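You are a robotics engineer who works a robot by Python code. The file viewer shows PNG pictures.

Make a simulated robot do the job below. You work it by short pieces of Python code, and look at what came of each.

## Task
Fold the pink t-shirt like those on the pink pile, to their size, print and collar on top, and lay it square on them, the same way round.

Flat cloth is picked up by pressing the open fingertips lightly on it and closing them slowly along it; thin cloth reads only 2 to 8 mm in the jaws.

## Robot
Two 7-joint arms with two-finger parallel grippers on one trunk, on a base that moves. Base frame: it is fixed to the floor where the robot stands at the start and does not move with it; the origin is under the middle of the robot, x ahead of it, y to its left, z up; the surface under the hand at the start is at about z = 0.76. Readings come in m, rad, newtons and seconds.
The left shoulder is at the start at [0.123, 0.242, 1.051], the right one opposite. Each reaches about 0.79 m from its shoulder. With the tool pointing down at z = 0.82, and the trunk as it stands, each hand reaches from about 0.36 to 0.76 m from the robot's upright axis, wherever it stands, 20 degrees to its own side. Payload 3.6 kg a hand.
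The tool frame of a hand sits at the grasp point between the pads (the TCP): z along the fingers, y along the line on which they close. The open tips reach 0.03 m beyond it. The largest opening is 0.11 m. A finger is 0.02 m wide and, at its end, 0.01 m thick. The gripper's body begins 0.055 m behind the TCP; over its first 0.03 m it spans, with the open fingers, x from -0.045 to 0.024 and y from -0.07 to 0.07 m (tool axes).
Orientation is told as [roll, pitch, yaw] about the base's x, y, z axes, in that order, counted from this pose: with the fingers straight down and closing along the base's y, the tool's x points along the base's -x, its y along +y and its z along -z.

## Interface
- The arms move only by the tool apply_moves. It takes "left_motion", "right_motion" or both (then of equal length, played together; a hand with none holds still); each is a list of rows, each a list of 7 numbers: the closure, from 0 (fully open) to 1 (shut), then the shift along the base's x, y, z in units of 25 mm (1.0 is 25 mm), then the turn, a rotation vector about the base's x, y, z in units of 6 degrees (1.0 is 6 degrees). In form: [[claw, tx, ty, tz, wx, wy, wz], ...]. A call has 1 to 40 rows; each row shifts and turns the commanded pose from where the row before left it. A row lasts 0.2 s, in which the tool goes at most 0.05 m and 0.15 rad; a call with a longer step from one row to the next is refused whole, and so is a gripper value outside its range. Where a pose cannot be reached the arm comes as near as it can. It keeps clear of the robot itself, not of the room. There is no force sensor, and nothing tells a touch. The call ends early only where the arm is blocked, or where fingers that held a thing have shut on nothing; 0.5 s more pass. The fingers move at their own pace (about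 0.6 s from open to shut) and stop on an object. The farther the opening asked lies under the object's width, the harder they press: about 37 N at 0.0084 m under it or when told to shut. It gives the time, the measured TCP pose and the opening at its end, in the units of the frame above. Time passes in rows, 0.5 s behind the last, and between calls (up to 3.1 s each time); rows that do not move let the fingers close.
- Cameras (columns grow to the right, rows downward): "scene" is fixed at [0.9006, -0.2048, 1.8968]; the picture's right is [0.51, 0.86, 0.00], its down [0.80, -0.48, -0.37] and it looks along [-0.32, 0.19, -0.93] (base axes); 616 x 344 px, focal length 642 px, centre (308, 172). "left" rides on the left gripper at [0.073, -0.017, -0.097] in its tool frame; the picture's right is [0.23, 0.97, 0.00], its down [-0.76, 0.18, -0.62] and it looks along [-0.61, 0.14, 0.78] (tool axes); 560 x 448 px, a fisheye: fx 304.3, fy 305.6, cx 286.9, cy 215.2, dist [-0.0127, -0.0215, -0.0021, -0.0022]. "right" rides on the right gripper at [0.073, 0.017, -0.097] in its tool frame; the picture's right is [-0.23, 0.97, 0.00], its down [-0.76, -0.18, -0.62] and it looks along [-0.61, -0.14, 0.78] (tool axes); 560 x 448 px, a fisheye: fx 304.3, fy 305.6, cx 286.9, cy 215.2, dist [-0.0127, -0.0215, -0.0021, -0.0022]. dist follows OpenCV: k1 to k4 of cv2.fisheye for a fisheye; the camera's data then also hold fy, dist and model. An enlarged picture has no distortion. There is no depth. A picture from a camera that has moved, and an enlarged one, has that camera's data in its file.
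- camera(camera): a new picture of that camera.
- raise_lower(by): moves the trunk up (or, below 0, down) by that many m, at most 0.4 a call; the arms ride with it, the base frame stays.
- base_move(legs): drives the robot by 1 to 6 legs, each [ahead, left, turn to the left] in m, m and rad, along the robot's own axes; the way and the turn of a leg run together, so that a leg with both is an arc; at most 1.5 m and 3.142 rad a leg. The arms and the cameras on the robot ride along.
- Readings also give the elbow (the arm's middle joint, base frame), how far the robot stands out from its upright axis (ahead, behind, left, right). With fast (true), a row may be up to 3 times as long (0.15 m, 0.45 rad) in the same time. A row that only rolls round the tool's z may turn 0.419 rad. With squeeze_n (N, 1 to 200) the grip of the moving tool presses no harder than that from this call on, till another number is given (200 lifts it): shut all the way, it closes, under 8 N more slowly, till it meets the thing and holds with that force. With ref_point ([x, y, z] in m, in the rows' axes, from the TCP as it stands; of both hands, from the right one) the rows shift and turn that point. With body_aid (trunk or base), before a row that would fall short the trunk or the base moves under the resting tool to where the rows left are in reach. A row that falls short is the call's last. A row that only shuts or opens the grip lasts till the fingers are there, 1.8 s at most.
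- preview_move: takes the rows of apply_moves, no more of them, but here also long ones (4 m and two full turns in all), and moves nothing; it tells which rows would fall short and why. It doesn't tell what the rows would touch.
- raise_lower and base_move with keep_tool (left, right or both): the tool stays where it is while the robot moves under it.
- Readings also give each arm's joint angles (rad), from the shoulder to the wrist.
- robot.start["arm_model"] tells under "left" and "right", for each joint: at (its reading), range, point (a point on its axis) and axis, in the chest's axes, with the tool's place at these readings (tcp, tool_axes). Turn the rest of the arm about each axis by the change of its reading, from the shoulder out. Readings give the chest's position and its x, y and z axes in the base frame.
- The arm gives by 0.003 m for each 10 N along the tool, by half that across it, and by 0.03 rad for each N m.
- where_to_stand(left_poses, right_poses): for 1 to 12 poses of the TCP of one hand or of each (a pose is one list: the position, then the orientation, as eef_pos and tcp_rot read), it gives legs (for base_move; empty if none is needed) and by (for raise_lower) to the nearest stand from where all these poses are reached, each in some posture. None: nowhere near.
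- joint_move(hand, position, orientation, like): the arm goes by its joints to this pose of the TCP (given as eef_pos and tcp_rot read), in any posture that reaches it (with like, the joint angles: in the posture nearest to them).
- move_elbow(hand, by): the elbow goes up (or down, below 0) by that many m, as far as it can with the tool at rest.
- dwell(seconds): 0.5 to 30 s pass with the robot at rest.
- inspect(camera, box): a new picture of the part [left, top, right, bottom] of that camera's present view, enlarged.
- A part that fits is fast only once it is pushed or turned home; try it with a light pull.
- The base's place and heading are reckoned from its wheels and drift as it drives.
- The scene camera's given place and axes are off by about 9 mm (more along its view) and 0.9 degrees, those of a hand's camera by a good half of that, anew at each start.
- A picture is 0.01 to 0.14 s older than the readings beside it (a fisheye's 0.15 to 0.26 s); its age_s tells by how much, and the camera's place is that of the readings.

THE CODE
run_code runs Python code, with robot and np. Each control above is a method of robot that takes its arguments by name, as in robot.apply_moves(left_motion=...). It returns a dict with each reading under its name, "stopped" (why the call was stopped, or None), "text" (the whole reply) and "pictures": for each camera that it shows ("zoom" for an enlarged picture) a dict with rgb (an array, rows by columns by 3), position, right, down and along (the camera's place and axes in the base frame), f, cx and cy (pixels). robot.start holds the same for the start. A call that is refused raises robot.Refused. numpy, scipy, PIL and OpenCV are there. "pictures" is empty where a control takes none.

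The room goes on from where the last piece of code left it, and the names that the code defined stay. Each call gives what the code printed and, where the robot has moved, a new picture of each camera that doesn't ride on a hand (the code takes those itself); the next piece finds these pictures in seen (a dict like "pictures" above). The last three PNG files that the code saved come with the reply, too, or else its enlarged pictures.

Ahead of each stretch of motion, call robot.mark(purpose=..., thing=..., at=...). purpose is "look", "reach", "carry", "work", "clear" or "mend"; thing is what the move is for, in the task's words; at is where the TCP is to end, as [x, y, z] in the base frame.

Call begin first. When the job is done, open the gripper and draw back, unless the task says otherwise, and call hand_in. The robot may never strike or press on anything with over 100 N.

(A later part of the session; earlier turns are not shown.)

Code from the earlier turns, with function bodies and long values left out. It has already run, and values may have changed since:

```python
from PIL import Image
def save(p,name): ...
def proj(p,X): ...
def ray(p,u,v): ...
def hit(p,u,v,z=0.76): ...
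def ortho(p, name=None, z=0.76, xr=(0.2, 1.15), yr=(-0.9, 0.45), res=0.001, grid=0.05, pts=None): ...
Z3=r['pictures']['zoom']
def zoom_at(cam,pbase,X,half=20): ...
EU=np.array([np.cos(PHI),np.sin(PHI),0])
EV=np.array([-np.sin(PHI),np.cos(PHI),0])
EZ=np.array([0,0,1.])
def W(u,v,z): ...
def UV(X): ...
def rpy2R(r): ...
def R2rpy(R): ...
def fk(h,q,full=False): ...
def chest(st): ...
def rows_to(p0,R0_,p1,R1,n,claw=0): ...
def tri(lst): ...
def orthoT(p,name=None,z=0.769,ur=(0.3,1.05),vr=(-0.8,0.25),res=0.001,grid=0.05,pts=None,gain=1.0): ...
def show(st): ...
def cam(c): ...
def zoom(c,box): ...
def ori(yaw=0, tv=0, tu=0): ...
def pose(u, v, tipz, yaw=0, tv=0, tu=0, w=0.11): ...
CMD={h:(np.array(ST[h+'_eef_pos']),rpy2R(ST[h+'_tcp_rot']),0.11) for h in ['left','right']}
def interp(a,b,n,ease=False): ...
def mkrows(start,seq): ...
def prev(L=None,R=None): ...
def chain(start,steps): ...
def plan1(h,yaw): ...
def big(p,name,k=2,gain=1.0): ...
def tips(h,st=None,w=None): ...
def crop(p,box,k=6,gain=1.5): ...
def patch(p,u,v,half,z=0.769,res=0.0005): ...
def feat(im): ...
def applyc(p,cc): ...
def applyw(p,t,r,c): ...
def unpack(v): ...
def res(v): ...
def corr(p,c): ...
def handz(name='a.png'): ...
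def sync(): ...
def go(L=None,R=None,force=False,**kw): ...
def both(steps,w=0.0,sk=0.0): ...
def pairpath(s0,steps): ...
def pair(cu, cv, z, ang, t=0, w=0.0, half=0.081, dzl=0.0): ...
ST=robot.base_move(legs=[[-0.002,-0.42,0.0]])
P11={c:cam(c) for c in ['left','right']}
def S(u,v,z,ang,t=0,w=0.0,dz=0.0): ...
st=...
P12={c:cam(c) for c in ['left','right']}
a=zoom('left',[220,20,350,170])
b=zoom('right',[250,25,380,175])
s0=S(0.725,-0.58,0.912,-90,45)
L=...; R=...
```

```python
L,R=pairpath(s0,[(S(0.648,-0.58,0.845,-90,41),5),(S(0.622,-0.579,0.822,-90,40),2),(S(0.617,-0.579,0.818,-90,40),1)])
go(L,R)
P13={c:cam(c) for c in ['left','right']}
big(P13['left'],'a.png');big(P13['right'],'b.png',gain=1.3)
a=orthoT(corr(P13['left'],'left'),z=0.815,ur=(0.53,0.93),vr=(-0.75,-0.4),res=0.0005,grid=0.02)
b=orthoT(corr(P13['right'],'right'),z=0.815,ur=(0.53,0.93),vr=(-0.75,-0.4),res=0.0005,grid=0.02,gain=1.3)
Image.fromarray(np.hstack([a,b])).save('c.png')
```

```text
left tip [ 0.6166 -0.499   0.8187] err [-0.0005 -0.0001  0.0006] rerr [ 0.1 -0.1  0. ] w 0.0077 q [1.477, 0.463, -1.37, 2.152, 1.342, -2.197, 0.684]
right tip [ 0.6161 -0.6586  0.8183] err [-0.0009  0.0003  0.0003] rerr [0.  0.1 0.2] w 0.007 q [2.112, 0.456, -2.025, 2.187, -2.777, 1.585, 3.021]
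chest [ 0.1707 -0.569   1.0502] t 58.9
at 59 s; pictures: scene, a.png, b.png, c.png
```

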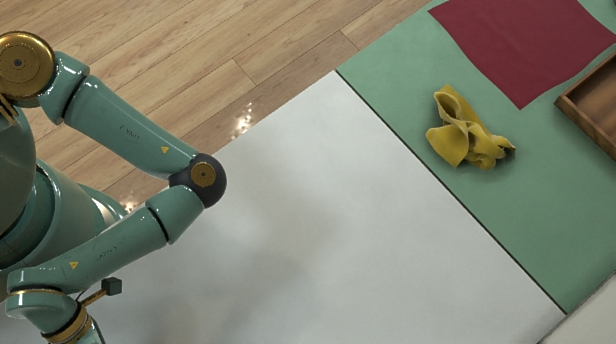

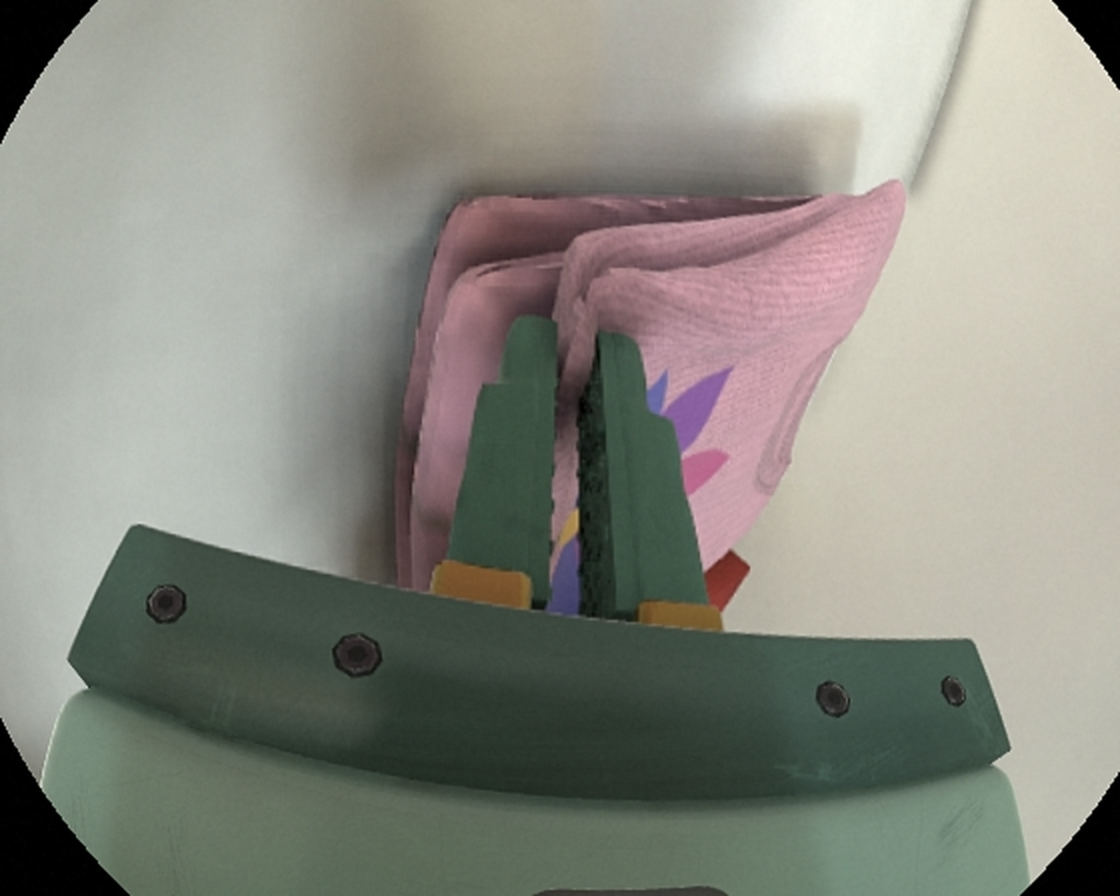

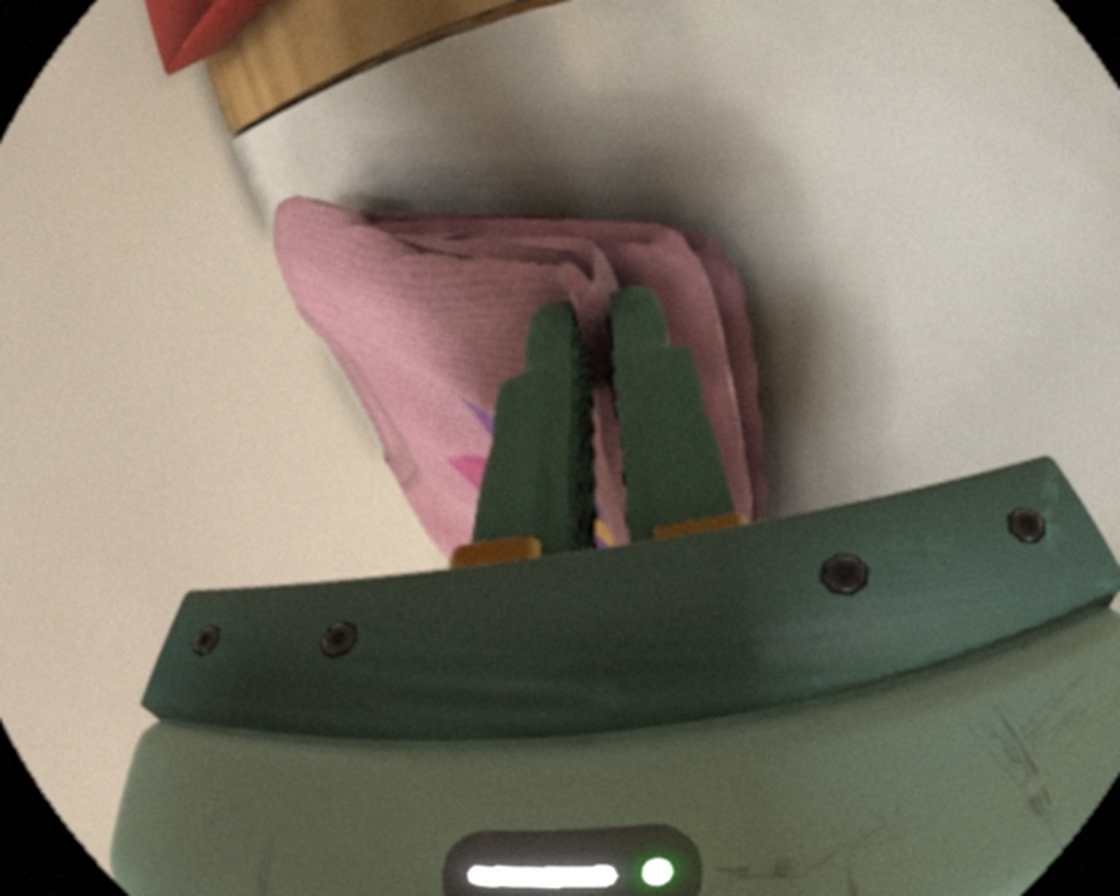

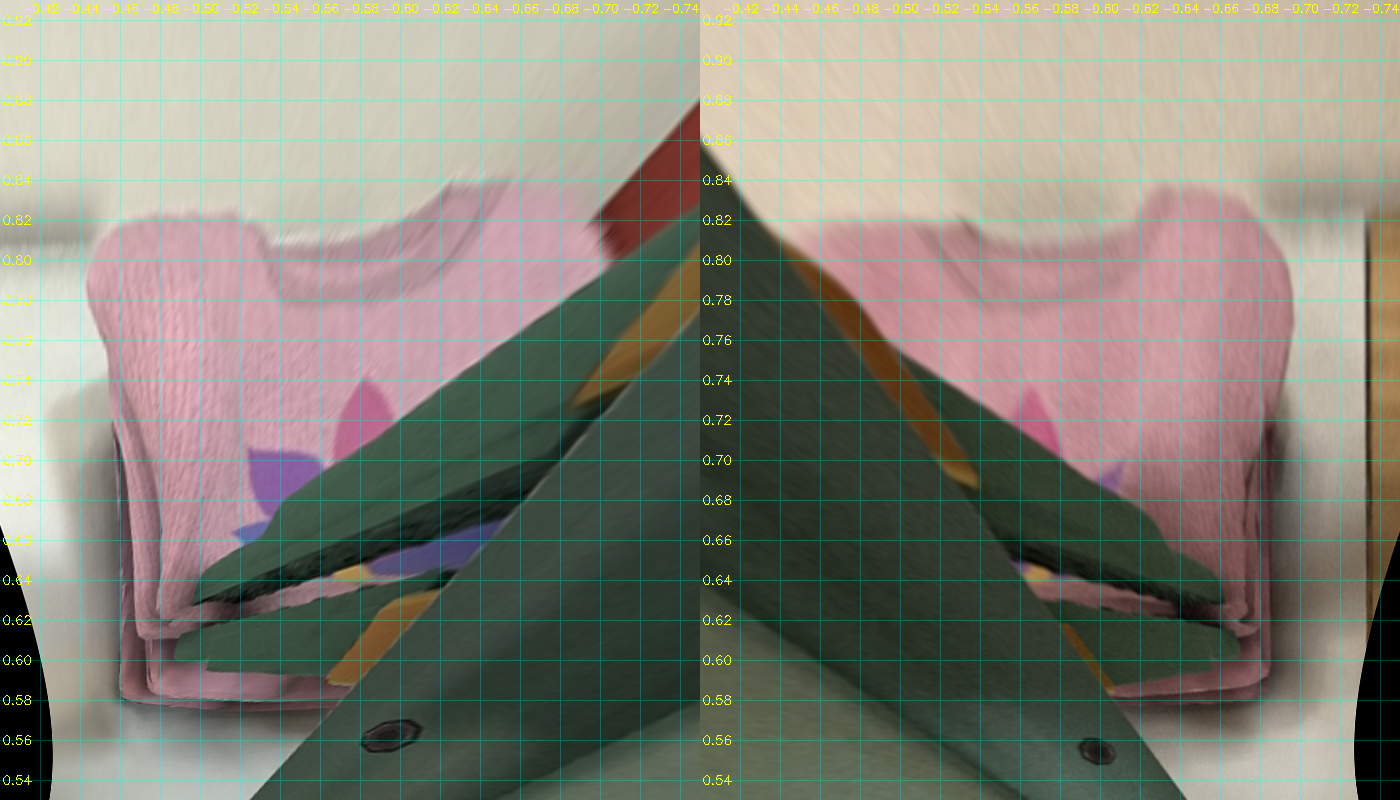

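```python
robot.mark(purpose='clear',thing='pink t-shirt: let go on the pile',at=list(W(0.58,-0.47,0.92)))
s0=S(0.617,-0.579,0.818,-90,40)
L,R=pairpath(s0,[(S(0.617,-0.579,0.820,-90,40,0.022),1),(S(0.606,-0.579,0.829,-90,38,0.042),2),(S(0.592,-0.579,0.85,-90,33,0.055),2),(S(0.595,-0.579,0.875,-90,28,0.055),1)])
L+=interp(L[-1],pose(0.66,-0.45,0.93,-70,15,0,w=0.055),5)
R+=interp(R[-1],pose(0.66,-0.70,0.93,-250,15,0,w=0.055),5)
go(L,R)
P14={c:cam(c) for c in ['left','right']};ST14=ST
big(P14['left'],'a.png');big(P14['right'],'b.png',gain=1.3)
a=orthoT(corr(P14['left'],'left'),z=0.82,ur=(0.53,0.93),vr=(-0.75,-0.4),res=0.0005,grid=0.02)
b=orthoT(corr(P14['right'],'right'),z=0.82,ur=(0.53,0.93),vr=(-0.75,-0.4),res=0.0005,grid=0.02,gain=1.3)
Image.fromarray(np.hstack([a,b])).save('c.png')
```

```text
left tip [ 0.6589 -0.4493  0.9309] err [-0.0009  0.0007  0.0009] rerr [-0.1  0.2  0.2] w 0.0547 q [1.838, 0.487, -1.211, 1.695, 2.168, -2.285, 0.747]
right tip [ 0.6589 -0.6995  0.9311] err [-0.001   0.0004  0.0011] rerr [0.2 0.1 0. ] w 0.0547 q [2.306, 0.531, -1.84, 1.705, -1.936, 1.641, 1.869]
chest [ 0.1702 -0.569   1.051 ] t 61.8
at 62 s; pictures: scene, a.png, b.png, c.png
```

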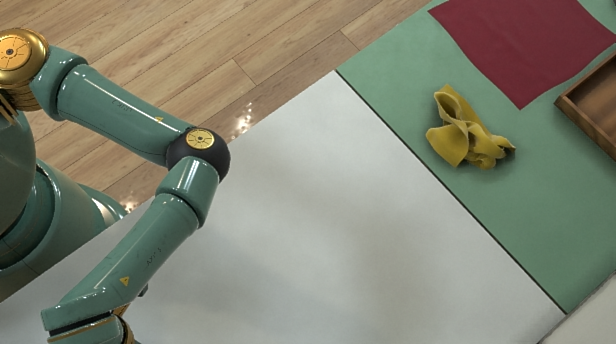

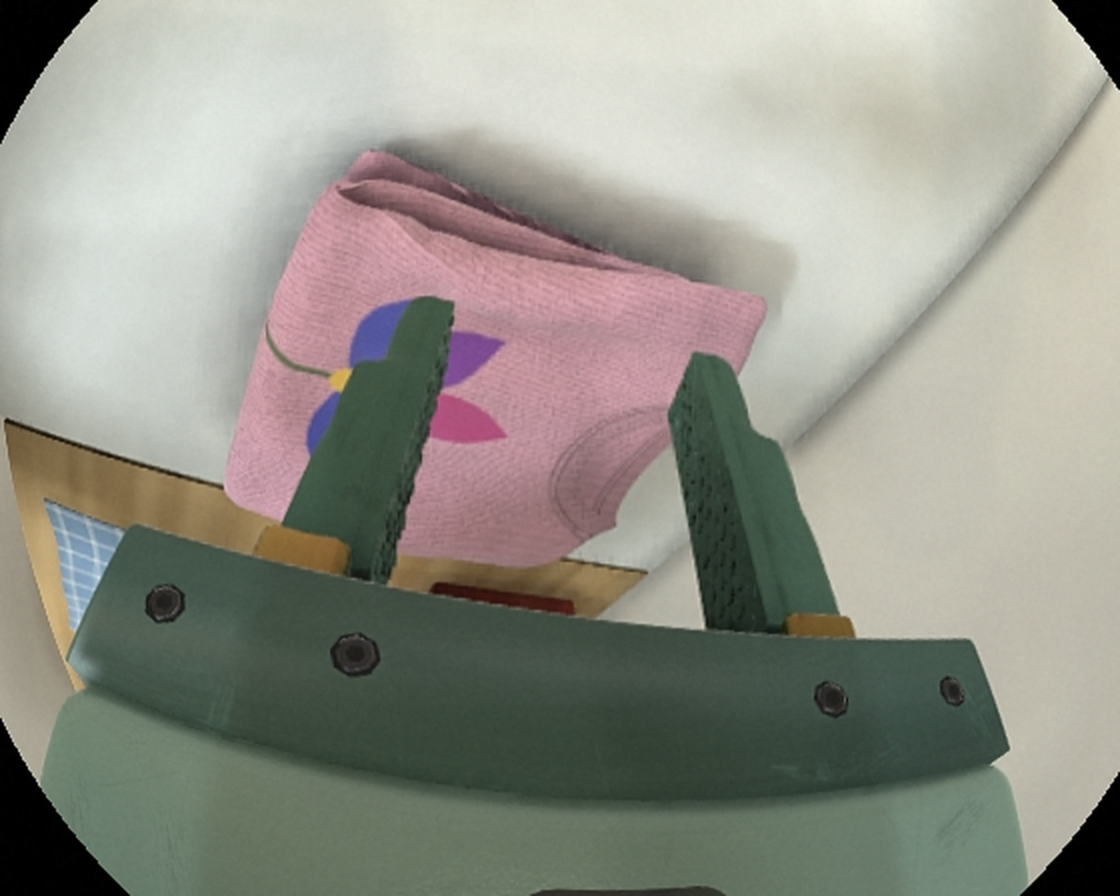

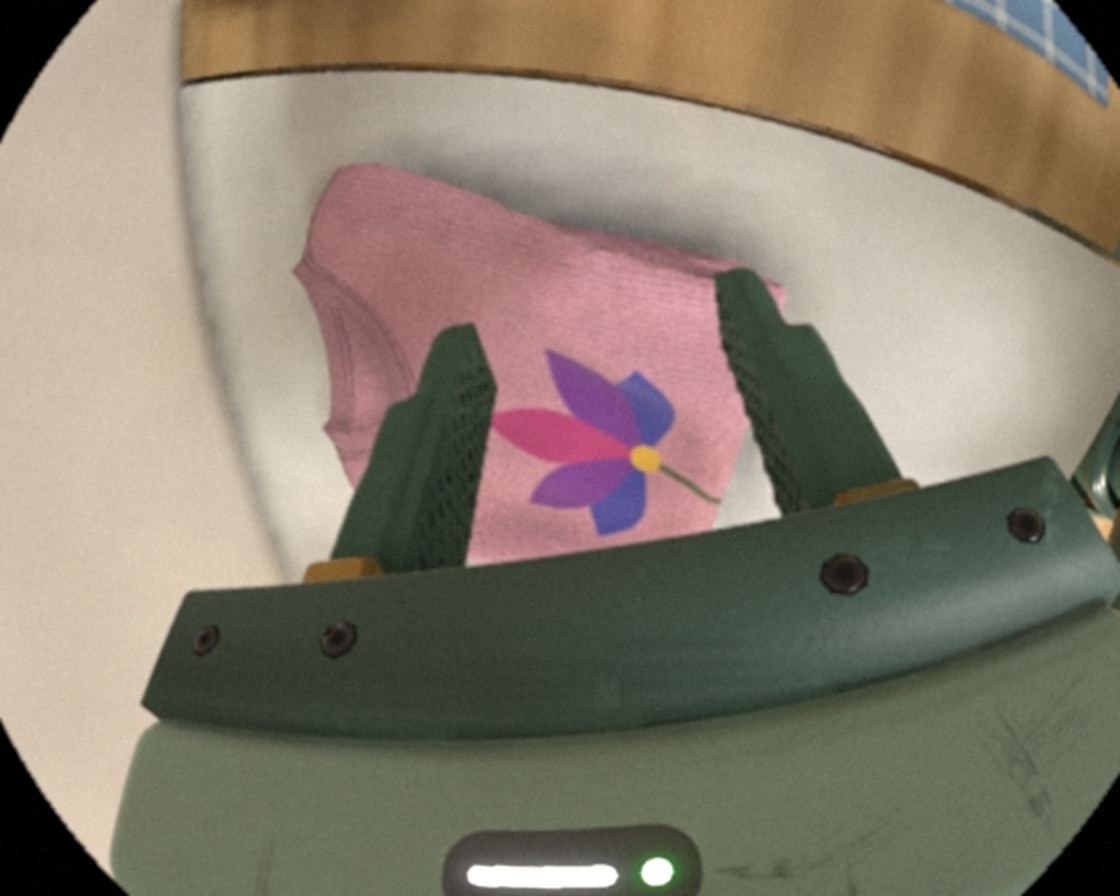

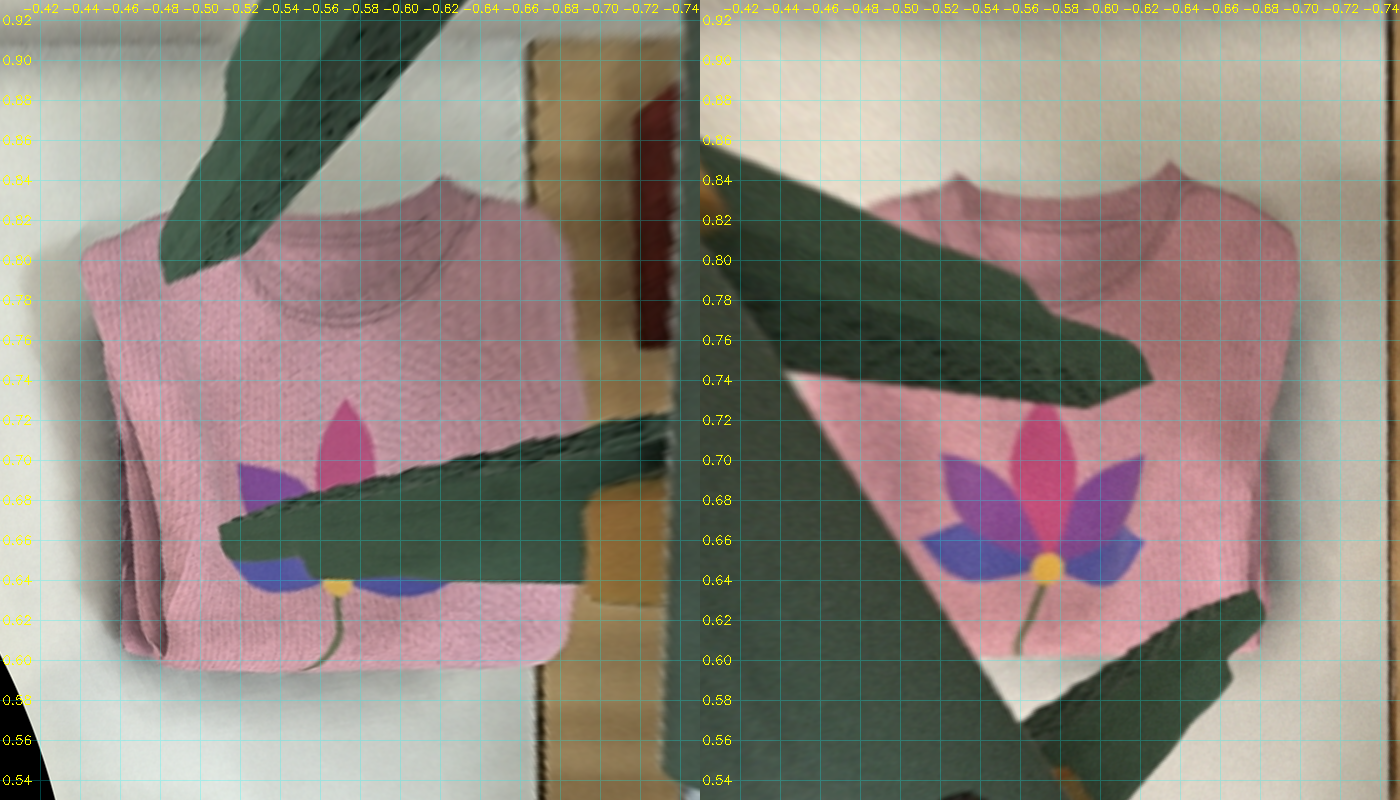

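```python
def T2(*obs):
    X,e=tri([(corr(p,h),u/2,v/2) for p,h,u,v in obs]);return UV(X),np.round(e,4)
print('Lcorner',T2((P13['left'],'left',902,184),(P14['left'],'left',765,300)))
print('Rcorner',T2((P13['right'],'right',283,203),(P14['right'],'right',340,170)))
print('yellow',T2((P14['left'],'left',343,380),(P14['right'],'right',645,458)))
print('petal',T2((P14['left'],'left',507,436),(P13['left'],'left',729,455)))
print('collarR',T2((P14['left'],'left',616,525),(P14['right'],'right',294,269)))
print('petL',T2((P14['left'],'left',505,341),(P14['right'],'right',530,502)))
for h in ['left','right']: print(UV(corr(P14[h],h)['position']))
a=zoom('left',[290,110,400,200]);b=zoom('right',[135,60,265,150])
ZA,ZB=a,b
Image.fromarray(np.hstack([a['rgb'],np.clip(b['rgb']*1.5,0,255).astype(np.uint8)])).save('a.png')
orthoT(corr(Z3,'left'),'b.png',z=0.76,ur=(0.7,1.05),vr=(-1.05,-0.65),res=0.0005,grid=0.02)
orthoT(corr(P13['right'],'right'),'c.png',z=0.76,ur=(0.7,1.05),vr=(-1.05,-0.65),res=0.0005,grid=0.02)
```

```text
Lcorner (array([ 0.8119, -0.4441,  0.81  ]), array([0.0016, 0.0016]))
Rcorner (array([ 0.8259, -0.6887,  0.8018]), array([0.0004, 0.0004]))
yellow (array([ 0.6428, -0.5716,  0.8167]), array([0.003, 0.003]))
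petal (array([ 0.7317, -0.5738,  0.8188]), array([0.0004, 0.0004]))
collarR (array([ 0.8553, -0.6311,  0.81  ]), array([0.0007, 0.0007]))
petL (array([ 0.7014, -0.5197,  0.8184]), array([0.0017, 0.0017]))
[ 0.5883 -0.3856  1.0379]
[ 0.6392 -0.7674  1.0559]
at 62 s; pictures: a.png, b.png, c.png
```

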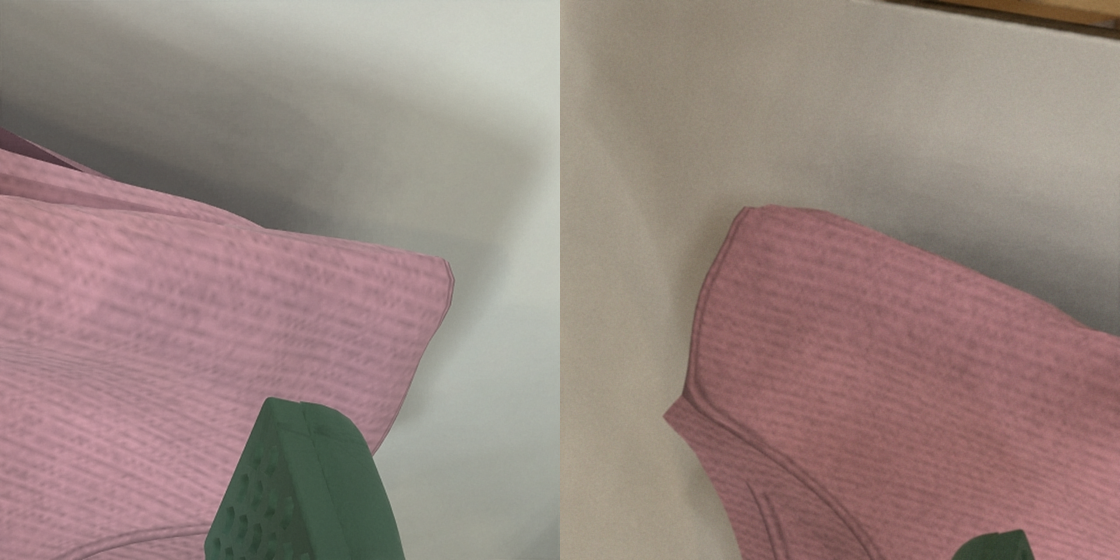

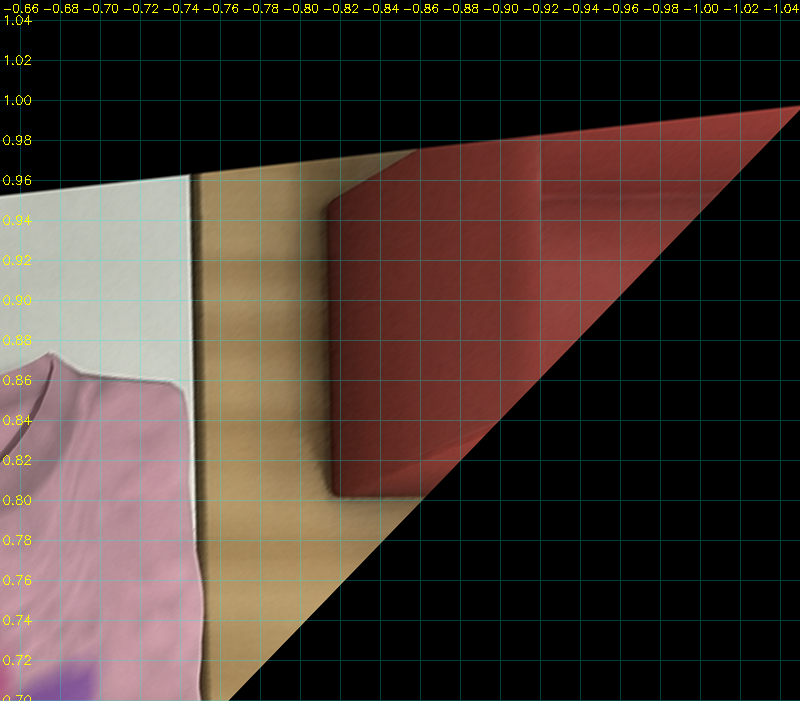

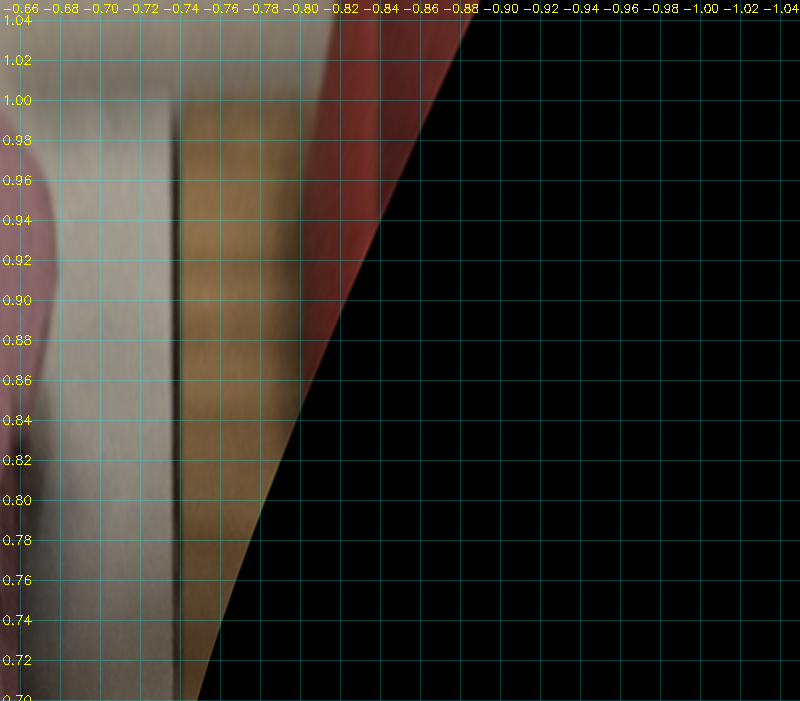

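```python
def side(h,u,v,z,w,e=32,psi=20,wref=None):
    # (u,v,z): tip of the lower pad
    e=np.radians(e);psi=np.radians(psi);sg=-1 if h=='left' else 1
    hd=np.sin(psi)*EU+sg*np.cos(psi)*EV
    d=np.cos(e)*hd-np.sin(e)*EZ;n=np.sin(e)*hd+np.cos(e)*EZ
    x=sg*np.cos(psi)*EU-np.sin(psi)*EV
    Rm=np.array([x,np.cross(d,x),d]).T
    return (W(u,v,z)+(w if wref is None else wref)/2*n-0.03*d,Rm,w)
robot.mark(purpose='mend',thing='pink t-shirt: tuck in the flared shoulder corners',at=list(side('left',0.778,-0.425,0.797,0.04)[0]))
def curve(a,b,n,bulge):
    out=interp(a,b,n,True)
    return [(p+np.sin(np.pi*(i+1)/n)*bulge,Rm,w) for i,(p,Rm,w) in enumerate(out)]
LA=curve(CMD['left'],side('left',0.778,-0.422,0.797,0.04),14,W(0,0.012,0.012))
RA=curve(CMD['right'],side('right',0.785,-0.712,0.792,0.04),14,W(-0.008,-0.008,0.014))
L2=chain(LA[-1],[(side('left',0.785,-0.46,0.797,0.04),2),(side('left',0.785,-0.505,0.825,0.0),3)])
R2=chain(RA[-1],[(side('right',0.79,-0.678,0.792,0.04),2),(side('right',0.79,-0.635,0.825,0.0),3)])
prev(LA+L2,RA+R2)
# clearance of the right gripper to the red box (u>0.80, v<-0.80, z<0.81) and the table
p,Rm,w=RA[-1]
pts=[UV(p+Rm@np.array([x,y,z])) for x in(-0.045,0.024) for y in(-0.07,0.07) for z in(-0.055,-0.085,-0.12)]+[UV(p+Rm@np.array([0.09,0.017+y,-0.097])) for y in(-0.02,0.02)]
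print(np.array(pts))
```

```text
every row is in reach
[[ 0.7344 -0.7195  0.9134]
 [ 0.7257 -0.7434  0.9293]
 [ 0.7155 -0.7713  0.9478]
 [ 0.709  -0.7892  0.7946]
 [ 0.7003 -0.8132  0.8105]
 [ 0.6901 -0.841   0.8291]
 [ 0.7992 -0.7431  0.9134]
 [ 0.7905 -0.767   0.9293]
 [ 0.7804 -0.7949  0.9478]
 [ 0.7738 -0.8128  0.7946]
 [ 0.7651 -0.8368  0.8105]
 [ 0.755  -0.8646  0.8291]
 [ 0.8369 -0.8325  0.8788]
 [ 0.8297 -0.8525  0.8449]]
at 62 s; pictures: scene
```

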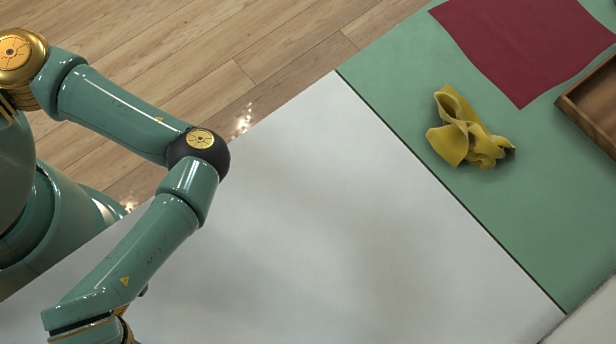

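```python
GL=dict(e=33,psi=22);GR=dict(e=35,psi=25)
LA=curve(CMD['left'],side('left',0.776,-0.422,0.797,0.04,**GL),14,W(0,0.012,0.012))
RA=curve(CMD['right'],side('right',0.782,-0.712,0.792,0.04,**GR),14,W(-0.012,-0.006,0.016))
go(LA,RA)
P15={c:cam(c) for c in ['left','right']};ST15=ST
big(P15['left'],'a.png');big(P15['right'],'b.png',gain=1.3)
Z15=handz('c.png')
```

```text
Traceback (most recent call last):
  File "code44", line 5, in <module>
    go(LA,RA)
    ~~^^^^^^^
  File "code21", line 14, in go
    return _go(L,R,**kw)
  File "code13", line 50, in go
    ST=robot.apply_moves(**kw)
Refused: row 5 steps farther than a row can; nothing moved
at 62 s; pictures: scene
```

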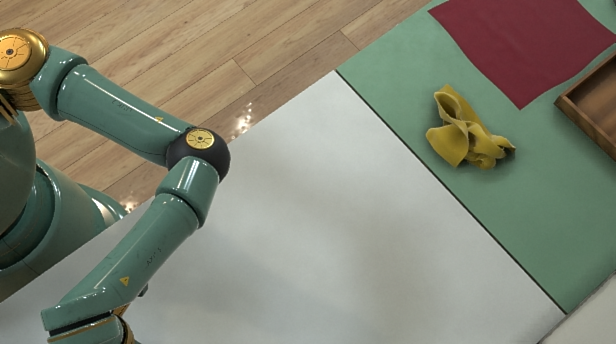

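```python
LA=curve(CMD['left'],side('left',0.776,-0.422,0.797,0.04,**GL),17,W(0,0.012,0.012))
RA=curve(CMD['right'],side('right',0.782,-0.712,0.792,0.04,**GR),17,W(-0.012,-0.006,0.016))
for h,A in [('left',LA),('right',RA)]: print(np.linalg.norm(np.array(mkrows(CMD[h],A))[:,4:],axis=1).max()*np.radians(6))
go(LA,RA)
P15={c:cam(c) for c in ['left','right']};ST15=ST
big(P15['left'],'a.png');big(P15['right'],'b.png',gain=1.3)
Z15=handz('c.png')
```

```text
0.1399270007426608
0.07958303226668534
left tip [ 0.7794 -0.4315  0.8141] err [-0.0007  0.0007  0.0003] rerr [-0.1  0.2  0.1] w 0.0398 q [1.283, 0.548, -0.794, 1.143, 2.073, -1.265, 0.941]
right tip [ 0.7858 -0.7014  0.8085] err [-0.0011  0.0003  0.0002] rerr [-0.1 -0.1  0. ] w 0.0398 q [1.557, 0.642, -1.368, 1.155, -1.285, 0.915, 0.333]
chest [ 0.1703 -0.569   1.051 ] t 65.7
at 66 s; pictures: scene, a.png, b.png, c.png
```

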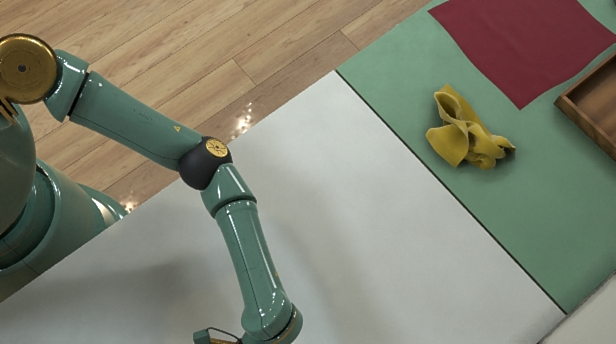

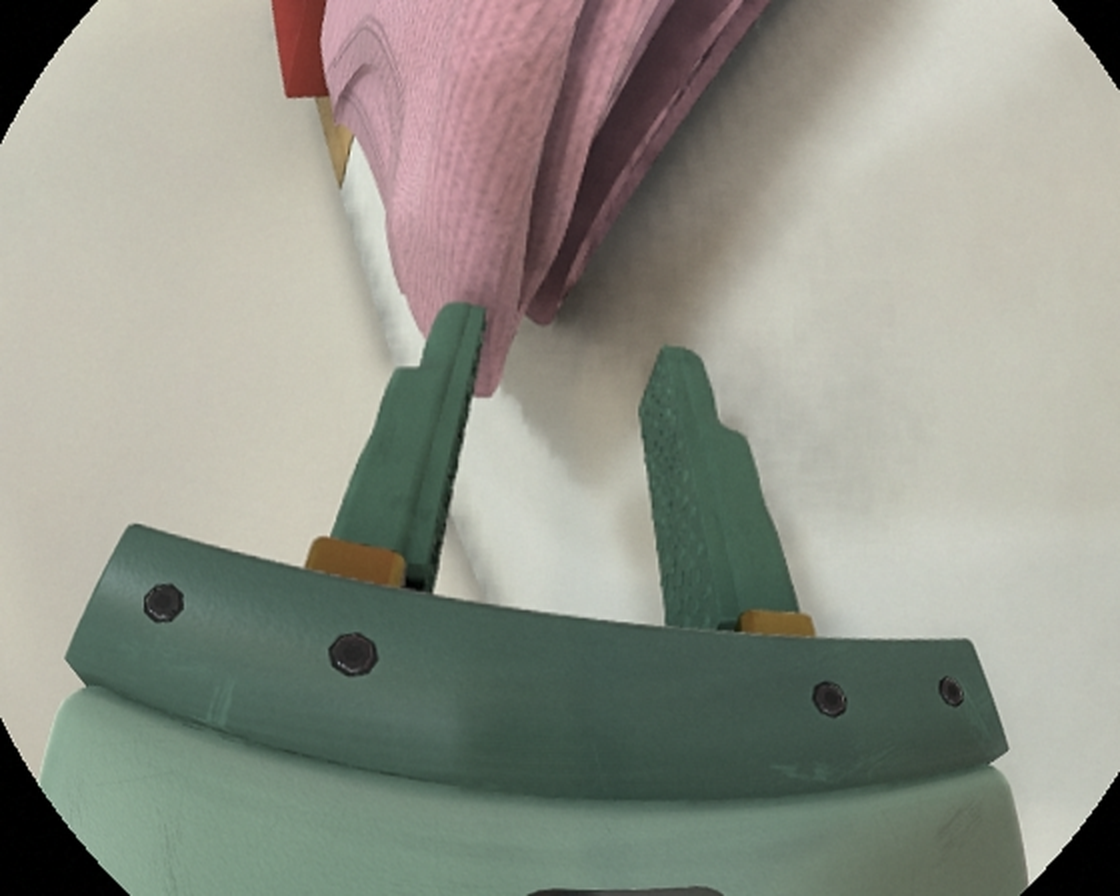

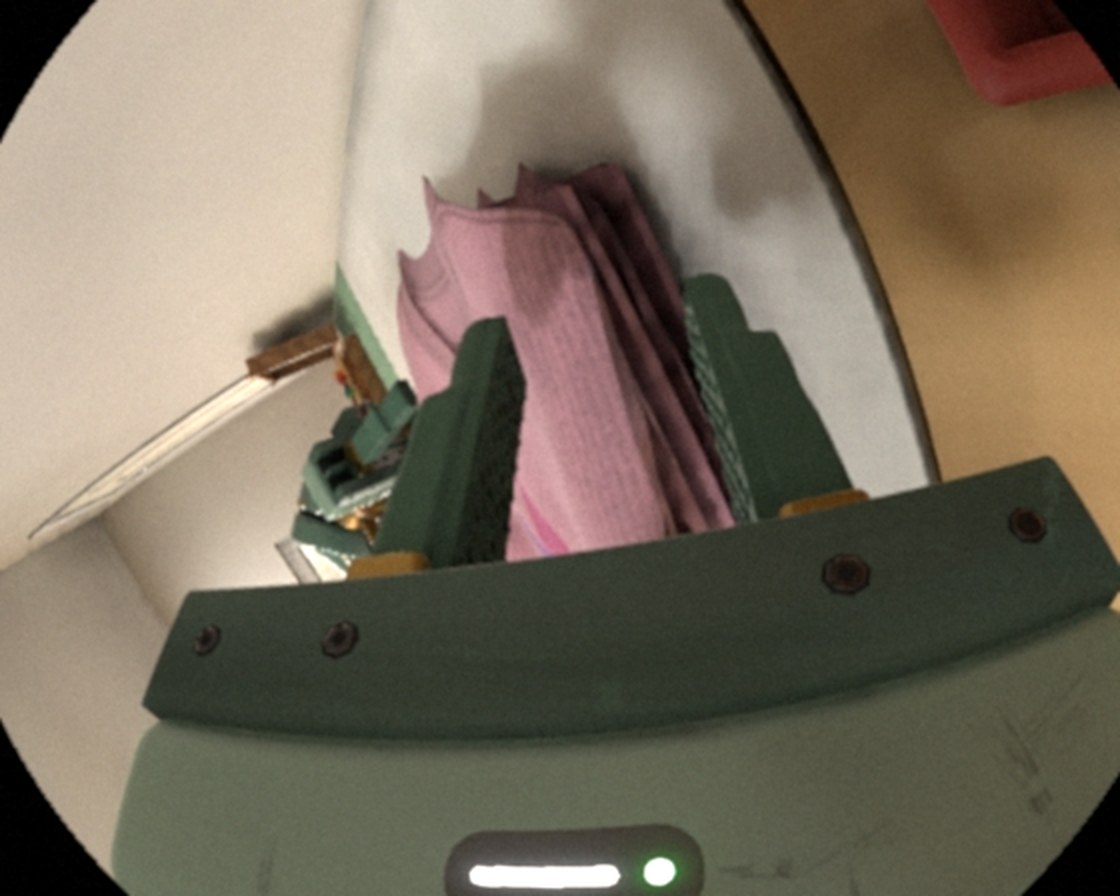

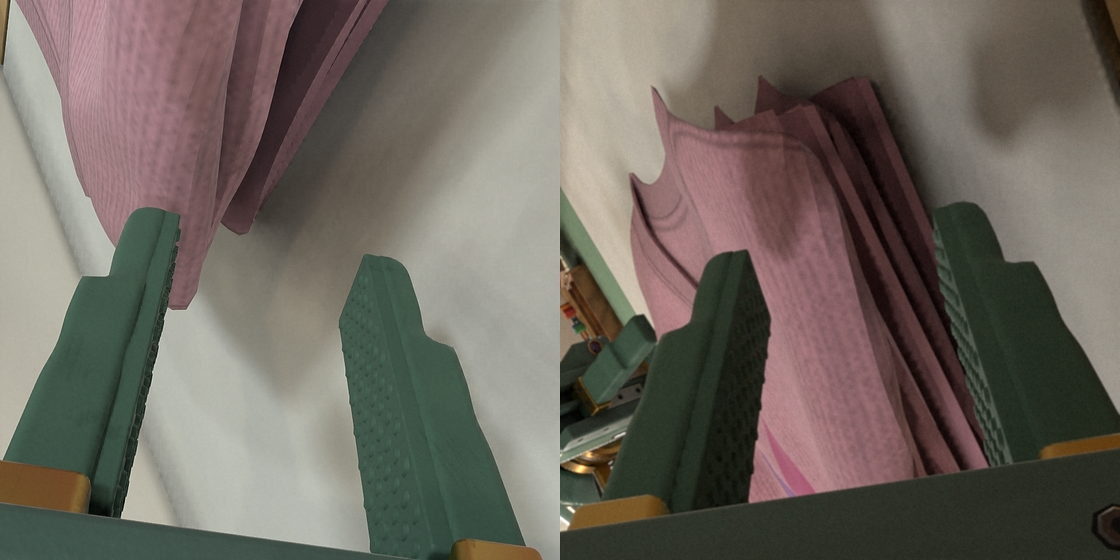

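```python
print('Lcorner',T2((P15['left'],'left',490,396),(P14['left'],'left',765,300)),T2((P15['left'],'left',490,396),(P13['left'],'left',902,184)))
print('Rcorner',T2((P15['right'],'right',575,228),(P14['right'],'right',340,170)))
print('RcollarPt',T2((P15['right'],'right',425,177),(P14['right'],'right',294,269)))
print('pile top R corner',T2((P15['right'],'right',572,187),(P11['right'],'right',570,106)))
print('pile low L corner',T2((P15['left'],'left',545,324),(P11['left'],'left',580,98)))
for h in ['left','right']: print(UV(corr(P15[h],h)['position']))
# cross sections: trace of image curves on the plane u=const
def trace(p,h,pts,u0):
    q=corr(p,h);o=UV(q['position']);D_=[UV(ray(q,a/2,b/2)) for a,b in pts]
    return o,D_
def edge3d(p1,h1,c1,p2,h2,c2):
    # two image segments of the same (nearly straight) edge -> 3d line, reported at some u
    pl=[]
    for p,h,c in[(p1,h1,c1),(p2,h2,c2)]:
        o,D_=trace(p,h,c,0);n=np.cross(D_[0],D_[1]);pl.append((n,n@o))
    out=[]
    for u in(0.74,0.76,0.78,0.80):
        A=np.array([n[1:] for n,_ in pl]);b=np.array([d-n[0]*u for n,d in pl]);out.append(np.r_[u,np.linalg.solve(A,b)])
    return np.array(out)
print('L collar crease\n',edge3d(P14['left'],'left',[(650,272),(755,296)],P15['left'],'left',[(528,260),(495,390)]))
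print('R collar crease\n',edge3d(P14['right'],'right',[(385,165),(500,207)],P15['right'],'right',[(585,260),(625,400)]))
print('L hem crease\n',edge3d(P14['left'],'left',[(520,222),(620,263)],P15['left'],'left',[(585,150),(545,270)]))
a=zoom('left',[220,60,340,210]);b=zoom('right',[240,70,370,240])
Image.fromarray(np.hstack([np.clip(a['rgb']*1.3,0,255).astype(np.uint8),np.clip(b['rgb']*1.8,0,255).astype(np.uint8)])).save('a.png')
```

```text
Lcorner (array([ 0.7989, -0.4377,  0.8245]), array([0.0018, 0.0018])) (array([ 0.8241, -0.4478,  0.8092]), array([0.0028, 0.0028]))
Rcorner (array([ 0.8161, -0.6923,  0.8043]), array([0.0067, 0.0067]))
RcollarPt (array([ 0.8553, -0.6307,  0.8092]), array([0.0012, 0.0012]))
pile top R corner (array([ 0.8287, -0.667 ,  0.7819]), array([0.004, 0.004]))
pile low L corner (array([ 0.8201, -0.4704,  0.7839]), array([0.0005, 0.0005]))
[ 0.6758 -0.3734  0.8937]
[ 0.8017 -0.829   0.8723]
L collar crease
 [[ 0.74   -0.4533  0.8265]
 [ 0.76   -0.4481  0.8254]
 [ 0.78   -0.443   0.8243]
 [ 0.8    -0.4378  0.8232]]
R collar crease
 [[ 0.74   -0.6832  0.8083]
 [ 0.76   -0.6867  0.8062]
 [ 0.78   -0.6901  0.804 ]
 [ 0.8    -0.6935  0.8019]]
L hem crease
 [[ 0.74   -0.4612  0.8146]
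 [ 0.76   -0.4614  0.8102]
 [ 0.78   -0.4617  0.8058]
 [ 0.8    -0.4619  0.8014]]
at 66 s; pictures: a.png
```

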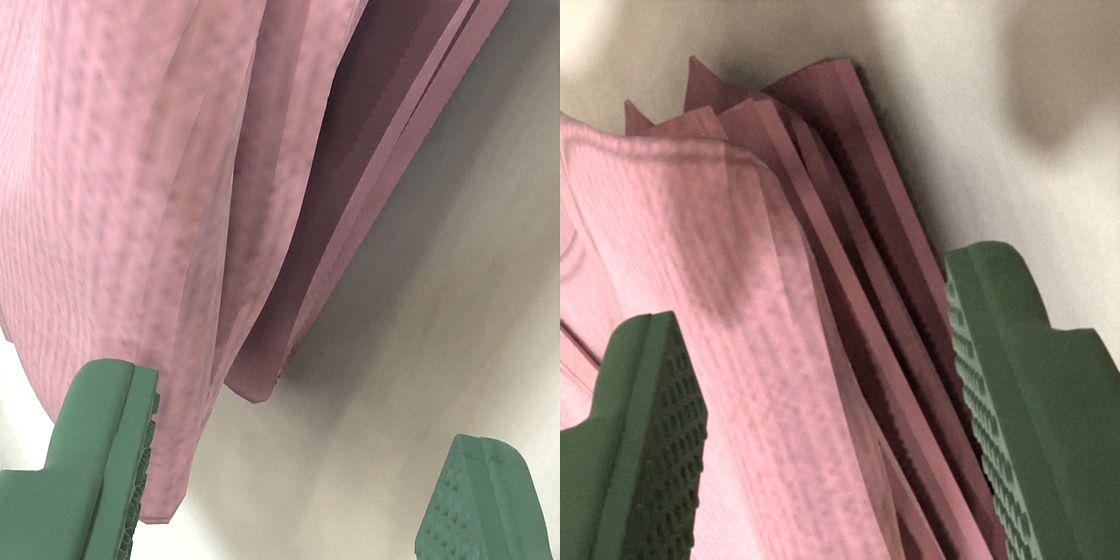

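```python
L=chain(CMD['left'],[(side('left',0.779,-0.440,0.804,0.04,**GL),1),(side('left',0.781,-0.455,0.811,0.036,**GL),2),(side('left',0.783,-0.463,0.818,0.032,**GL),2)])
R=chain(CMD['right'],[(side('right',0.785,-0.693,0.790,0.04,**GR),1),(side('right',0.787,-0.681,0.794,0.036,**GR),1),(side('right',0.788,-0.678,0.805,0.034,**GR),2),(side('right',0.789,-0.673,0.812,0.032,**GR),1)])
go(L,R)
def look(n):
    Pn={c:cam(c) for c in ['left','right']}
    Image.fromarray(np.hstack([Pn['left']['rgb'],np.clip(Pn['right']['rgb']*1.3,0,255).astype(np.uint8)])).save('a.png')
    a=zoom('left',[190,70,380,260]);b=zoom('right',[200,70,390,260])
    Image.fromarray(np.hstack([np.clip(a['rgb']*1.2,0,255).astype(np.uint8),np.clip(b['rgb']*1.7,0,255).astype(np.uint8)])).save('b.png')
    return Pn
P16=look(16)
```

```text
left tip [ 0.7857 -0.471   0.8317] err [-0.0004  0.0001  0.0003] rerr [-0.1  0.4  0. ] w 0.0316 q [1.337, 0.482, -0.831, 1.145, 2.014, -1.241, 1.023]
right tip [ 0.7922 -0.664   0.8254] err [-0.0008  0.0007  0.0004] rerr [-0.1 -0.1 -0.1] w 0.032 q [1.604, 0.572, -1.395, 1.154, -1.326, 0.885, 0.445]
chest [ 0.1705 -0.5691  1.0509] t 67.2
at 67 s; pictures: scene, a.png, b.png
```

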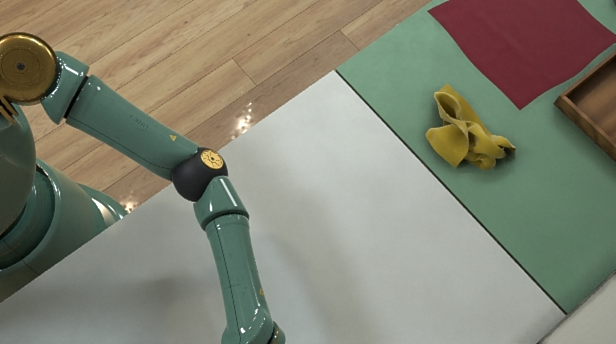

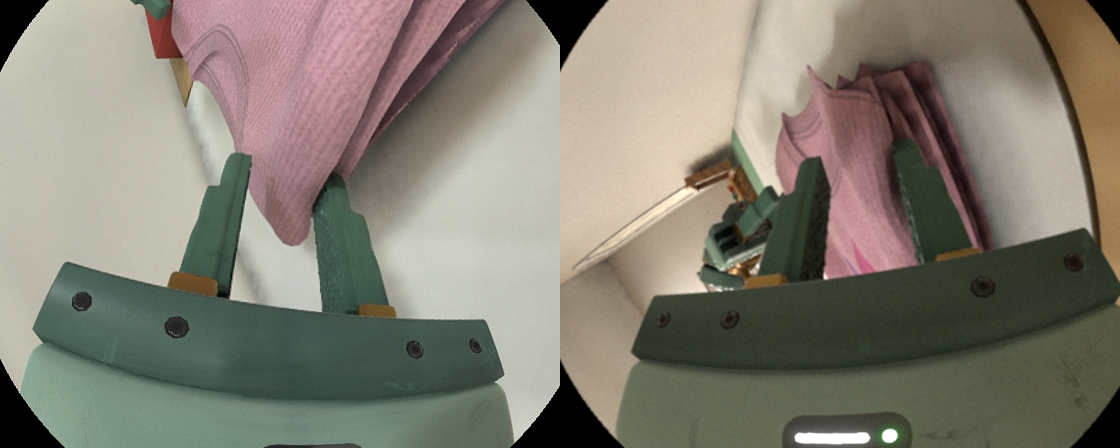

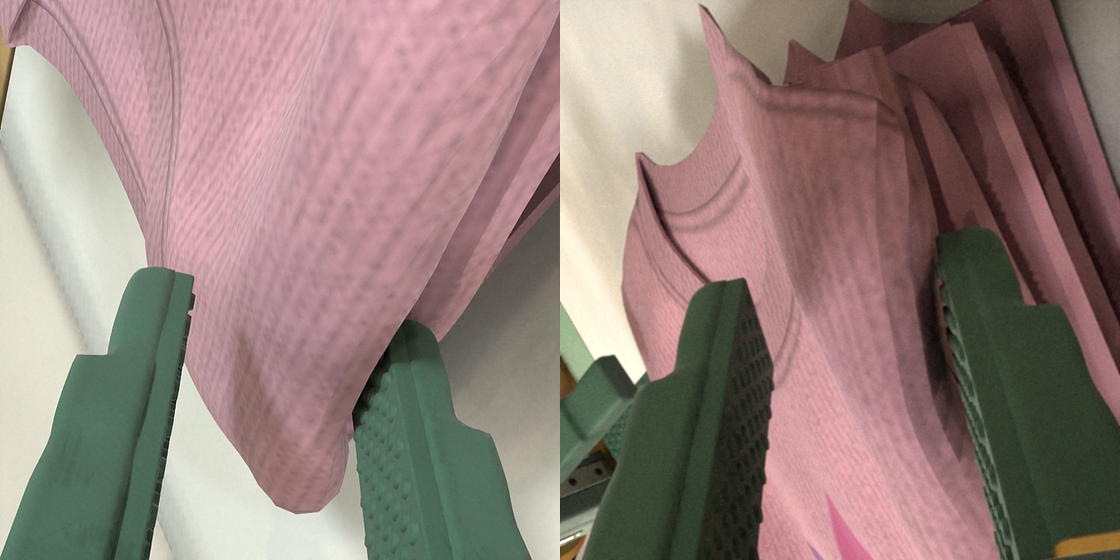

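```python
L=chain(CMD['left'],[(side('left',0.784,-0.467,0.819,0.0,wref=0.004,**GL),4),(side('left',0.784,-0.467,0.819,0.0,wref=0.004,**GL),1)])
R=chain(CMD['right'],[(side('right',0.790,-0.668,0.813,0.0,wref=0.004,**GR),4),(side('right',0.790,-0.668,0.813,0.0,wref=0.004,**GR),1)])
go(L,R)
P17=look(17)
```

```text
left tip [ 0.7834 -0.4684  0.8217] err [-0.001  -0.0004  0.001 ] rerr [-0.2 -0.1  0. ] w 0.0037 q [1.309, 0.487, -0.822, 1.152, 2.007, -1.222, 0.993]
right tip [ 0.7895 -0.6662  0.8154] err [-0.001   0.0008  0.0009] rerr [-0.1  0.2 -0.1] w 0.0046 q [1.585, 0.578, -1.393, 1.155, -1.325, 0.874, 0.435]
chest [ 0.1703 -0.5691  1.051 ] t 68.4
at 68 s; pictures: scene, a.png, b.png
```

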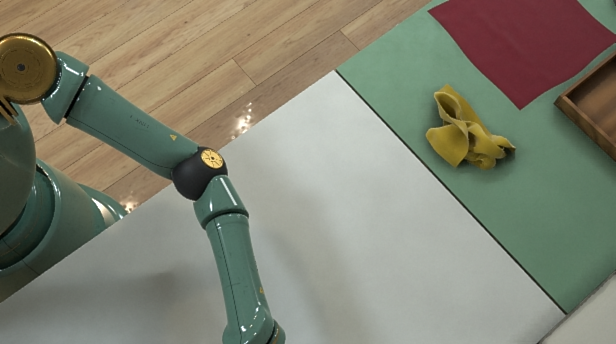

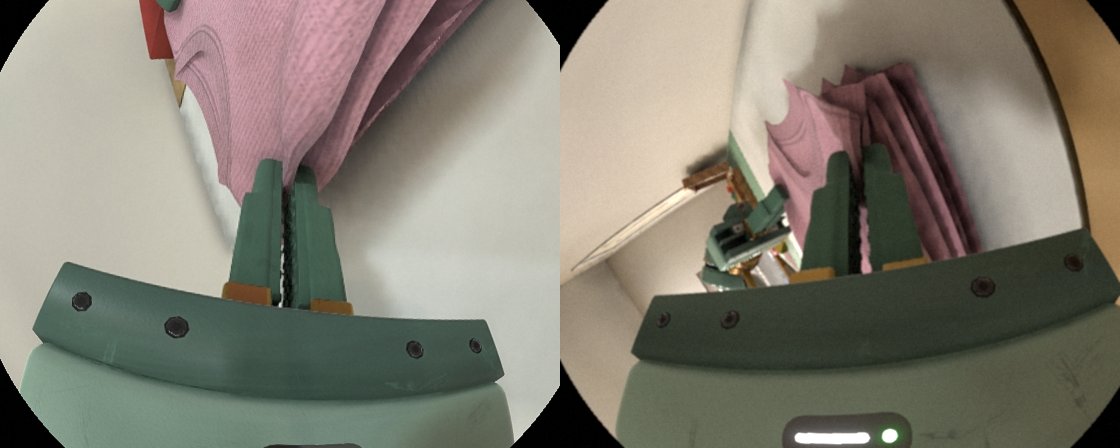

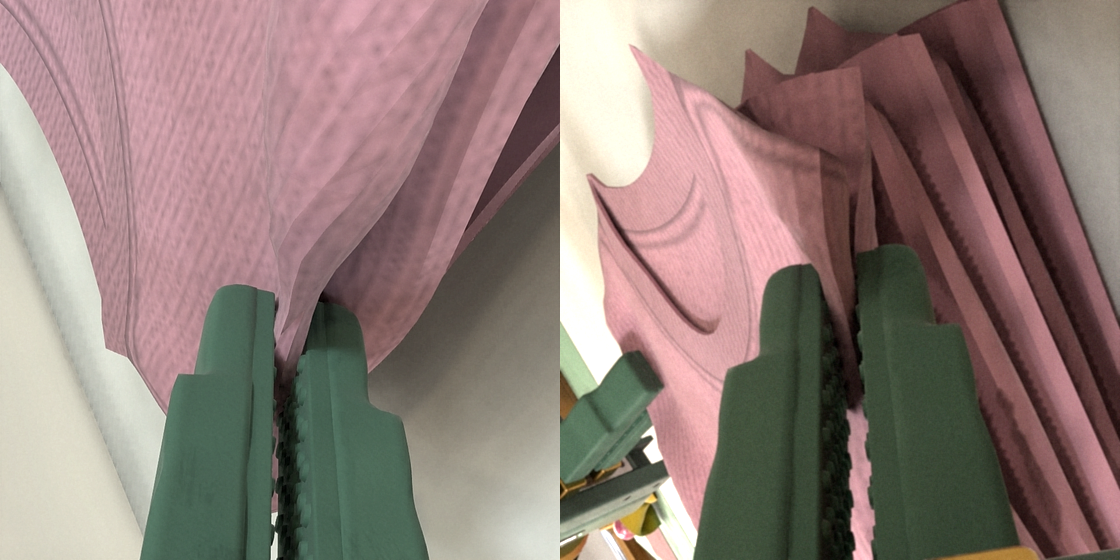

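```python
L=chain(CMD['left'],[(side('left',0.787,-0.507,0.824,0.0,wref=0.004,**GL),6)])
R=chain(CMD['right'],[(side('right',0.791,-0.642,0.820,0.0,wref=0.004,**GR),6)])
go(L,R)
P18=look(18)
```

```text
left tip [ 0.7867 -0.5079  0.8262] err [-0.0006  0.0001  0.0005] rerr [-0.  -0.  -0.1] w 0.0037 q [1.339, 0.414, -0.855, 1.14, 1.939, -1.183, 1.049]
right tip [ 0.7909 -0.6407  0.8219] err [-0.0006  0.0004  0.0004] rerr [-0.3  0.1 -0.1] w 0.0046 q [1.606, 0.531, -1.412, 1.157, -1.353, 0.846, 0.506]
chest [ 0.1705 -0.5692  1.0509] t 70.0
at 70 s; pictures: scene, a.png, b.png
```

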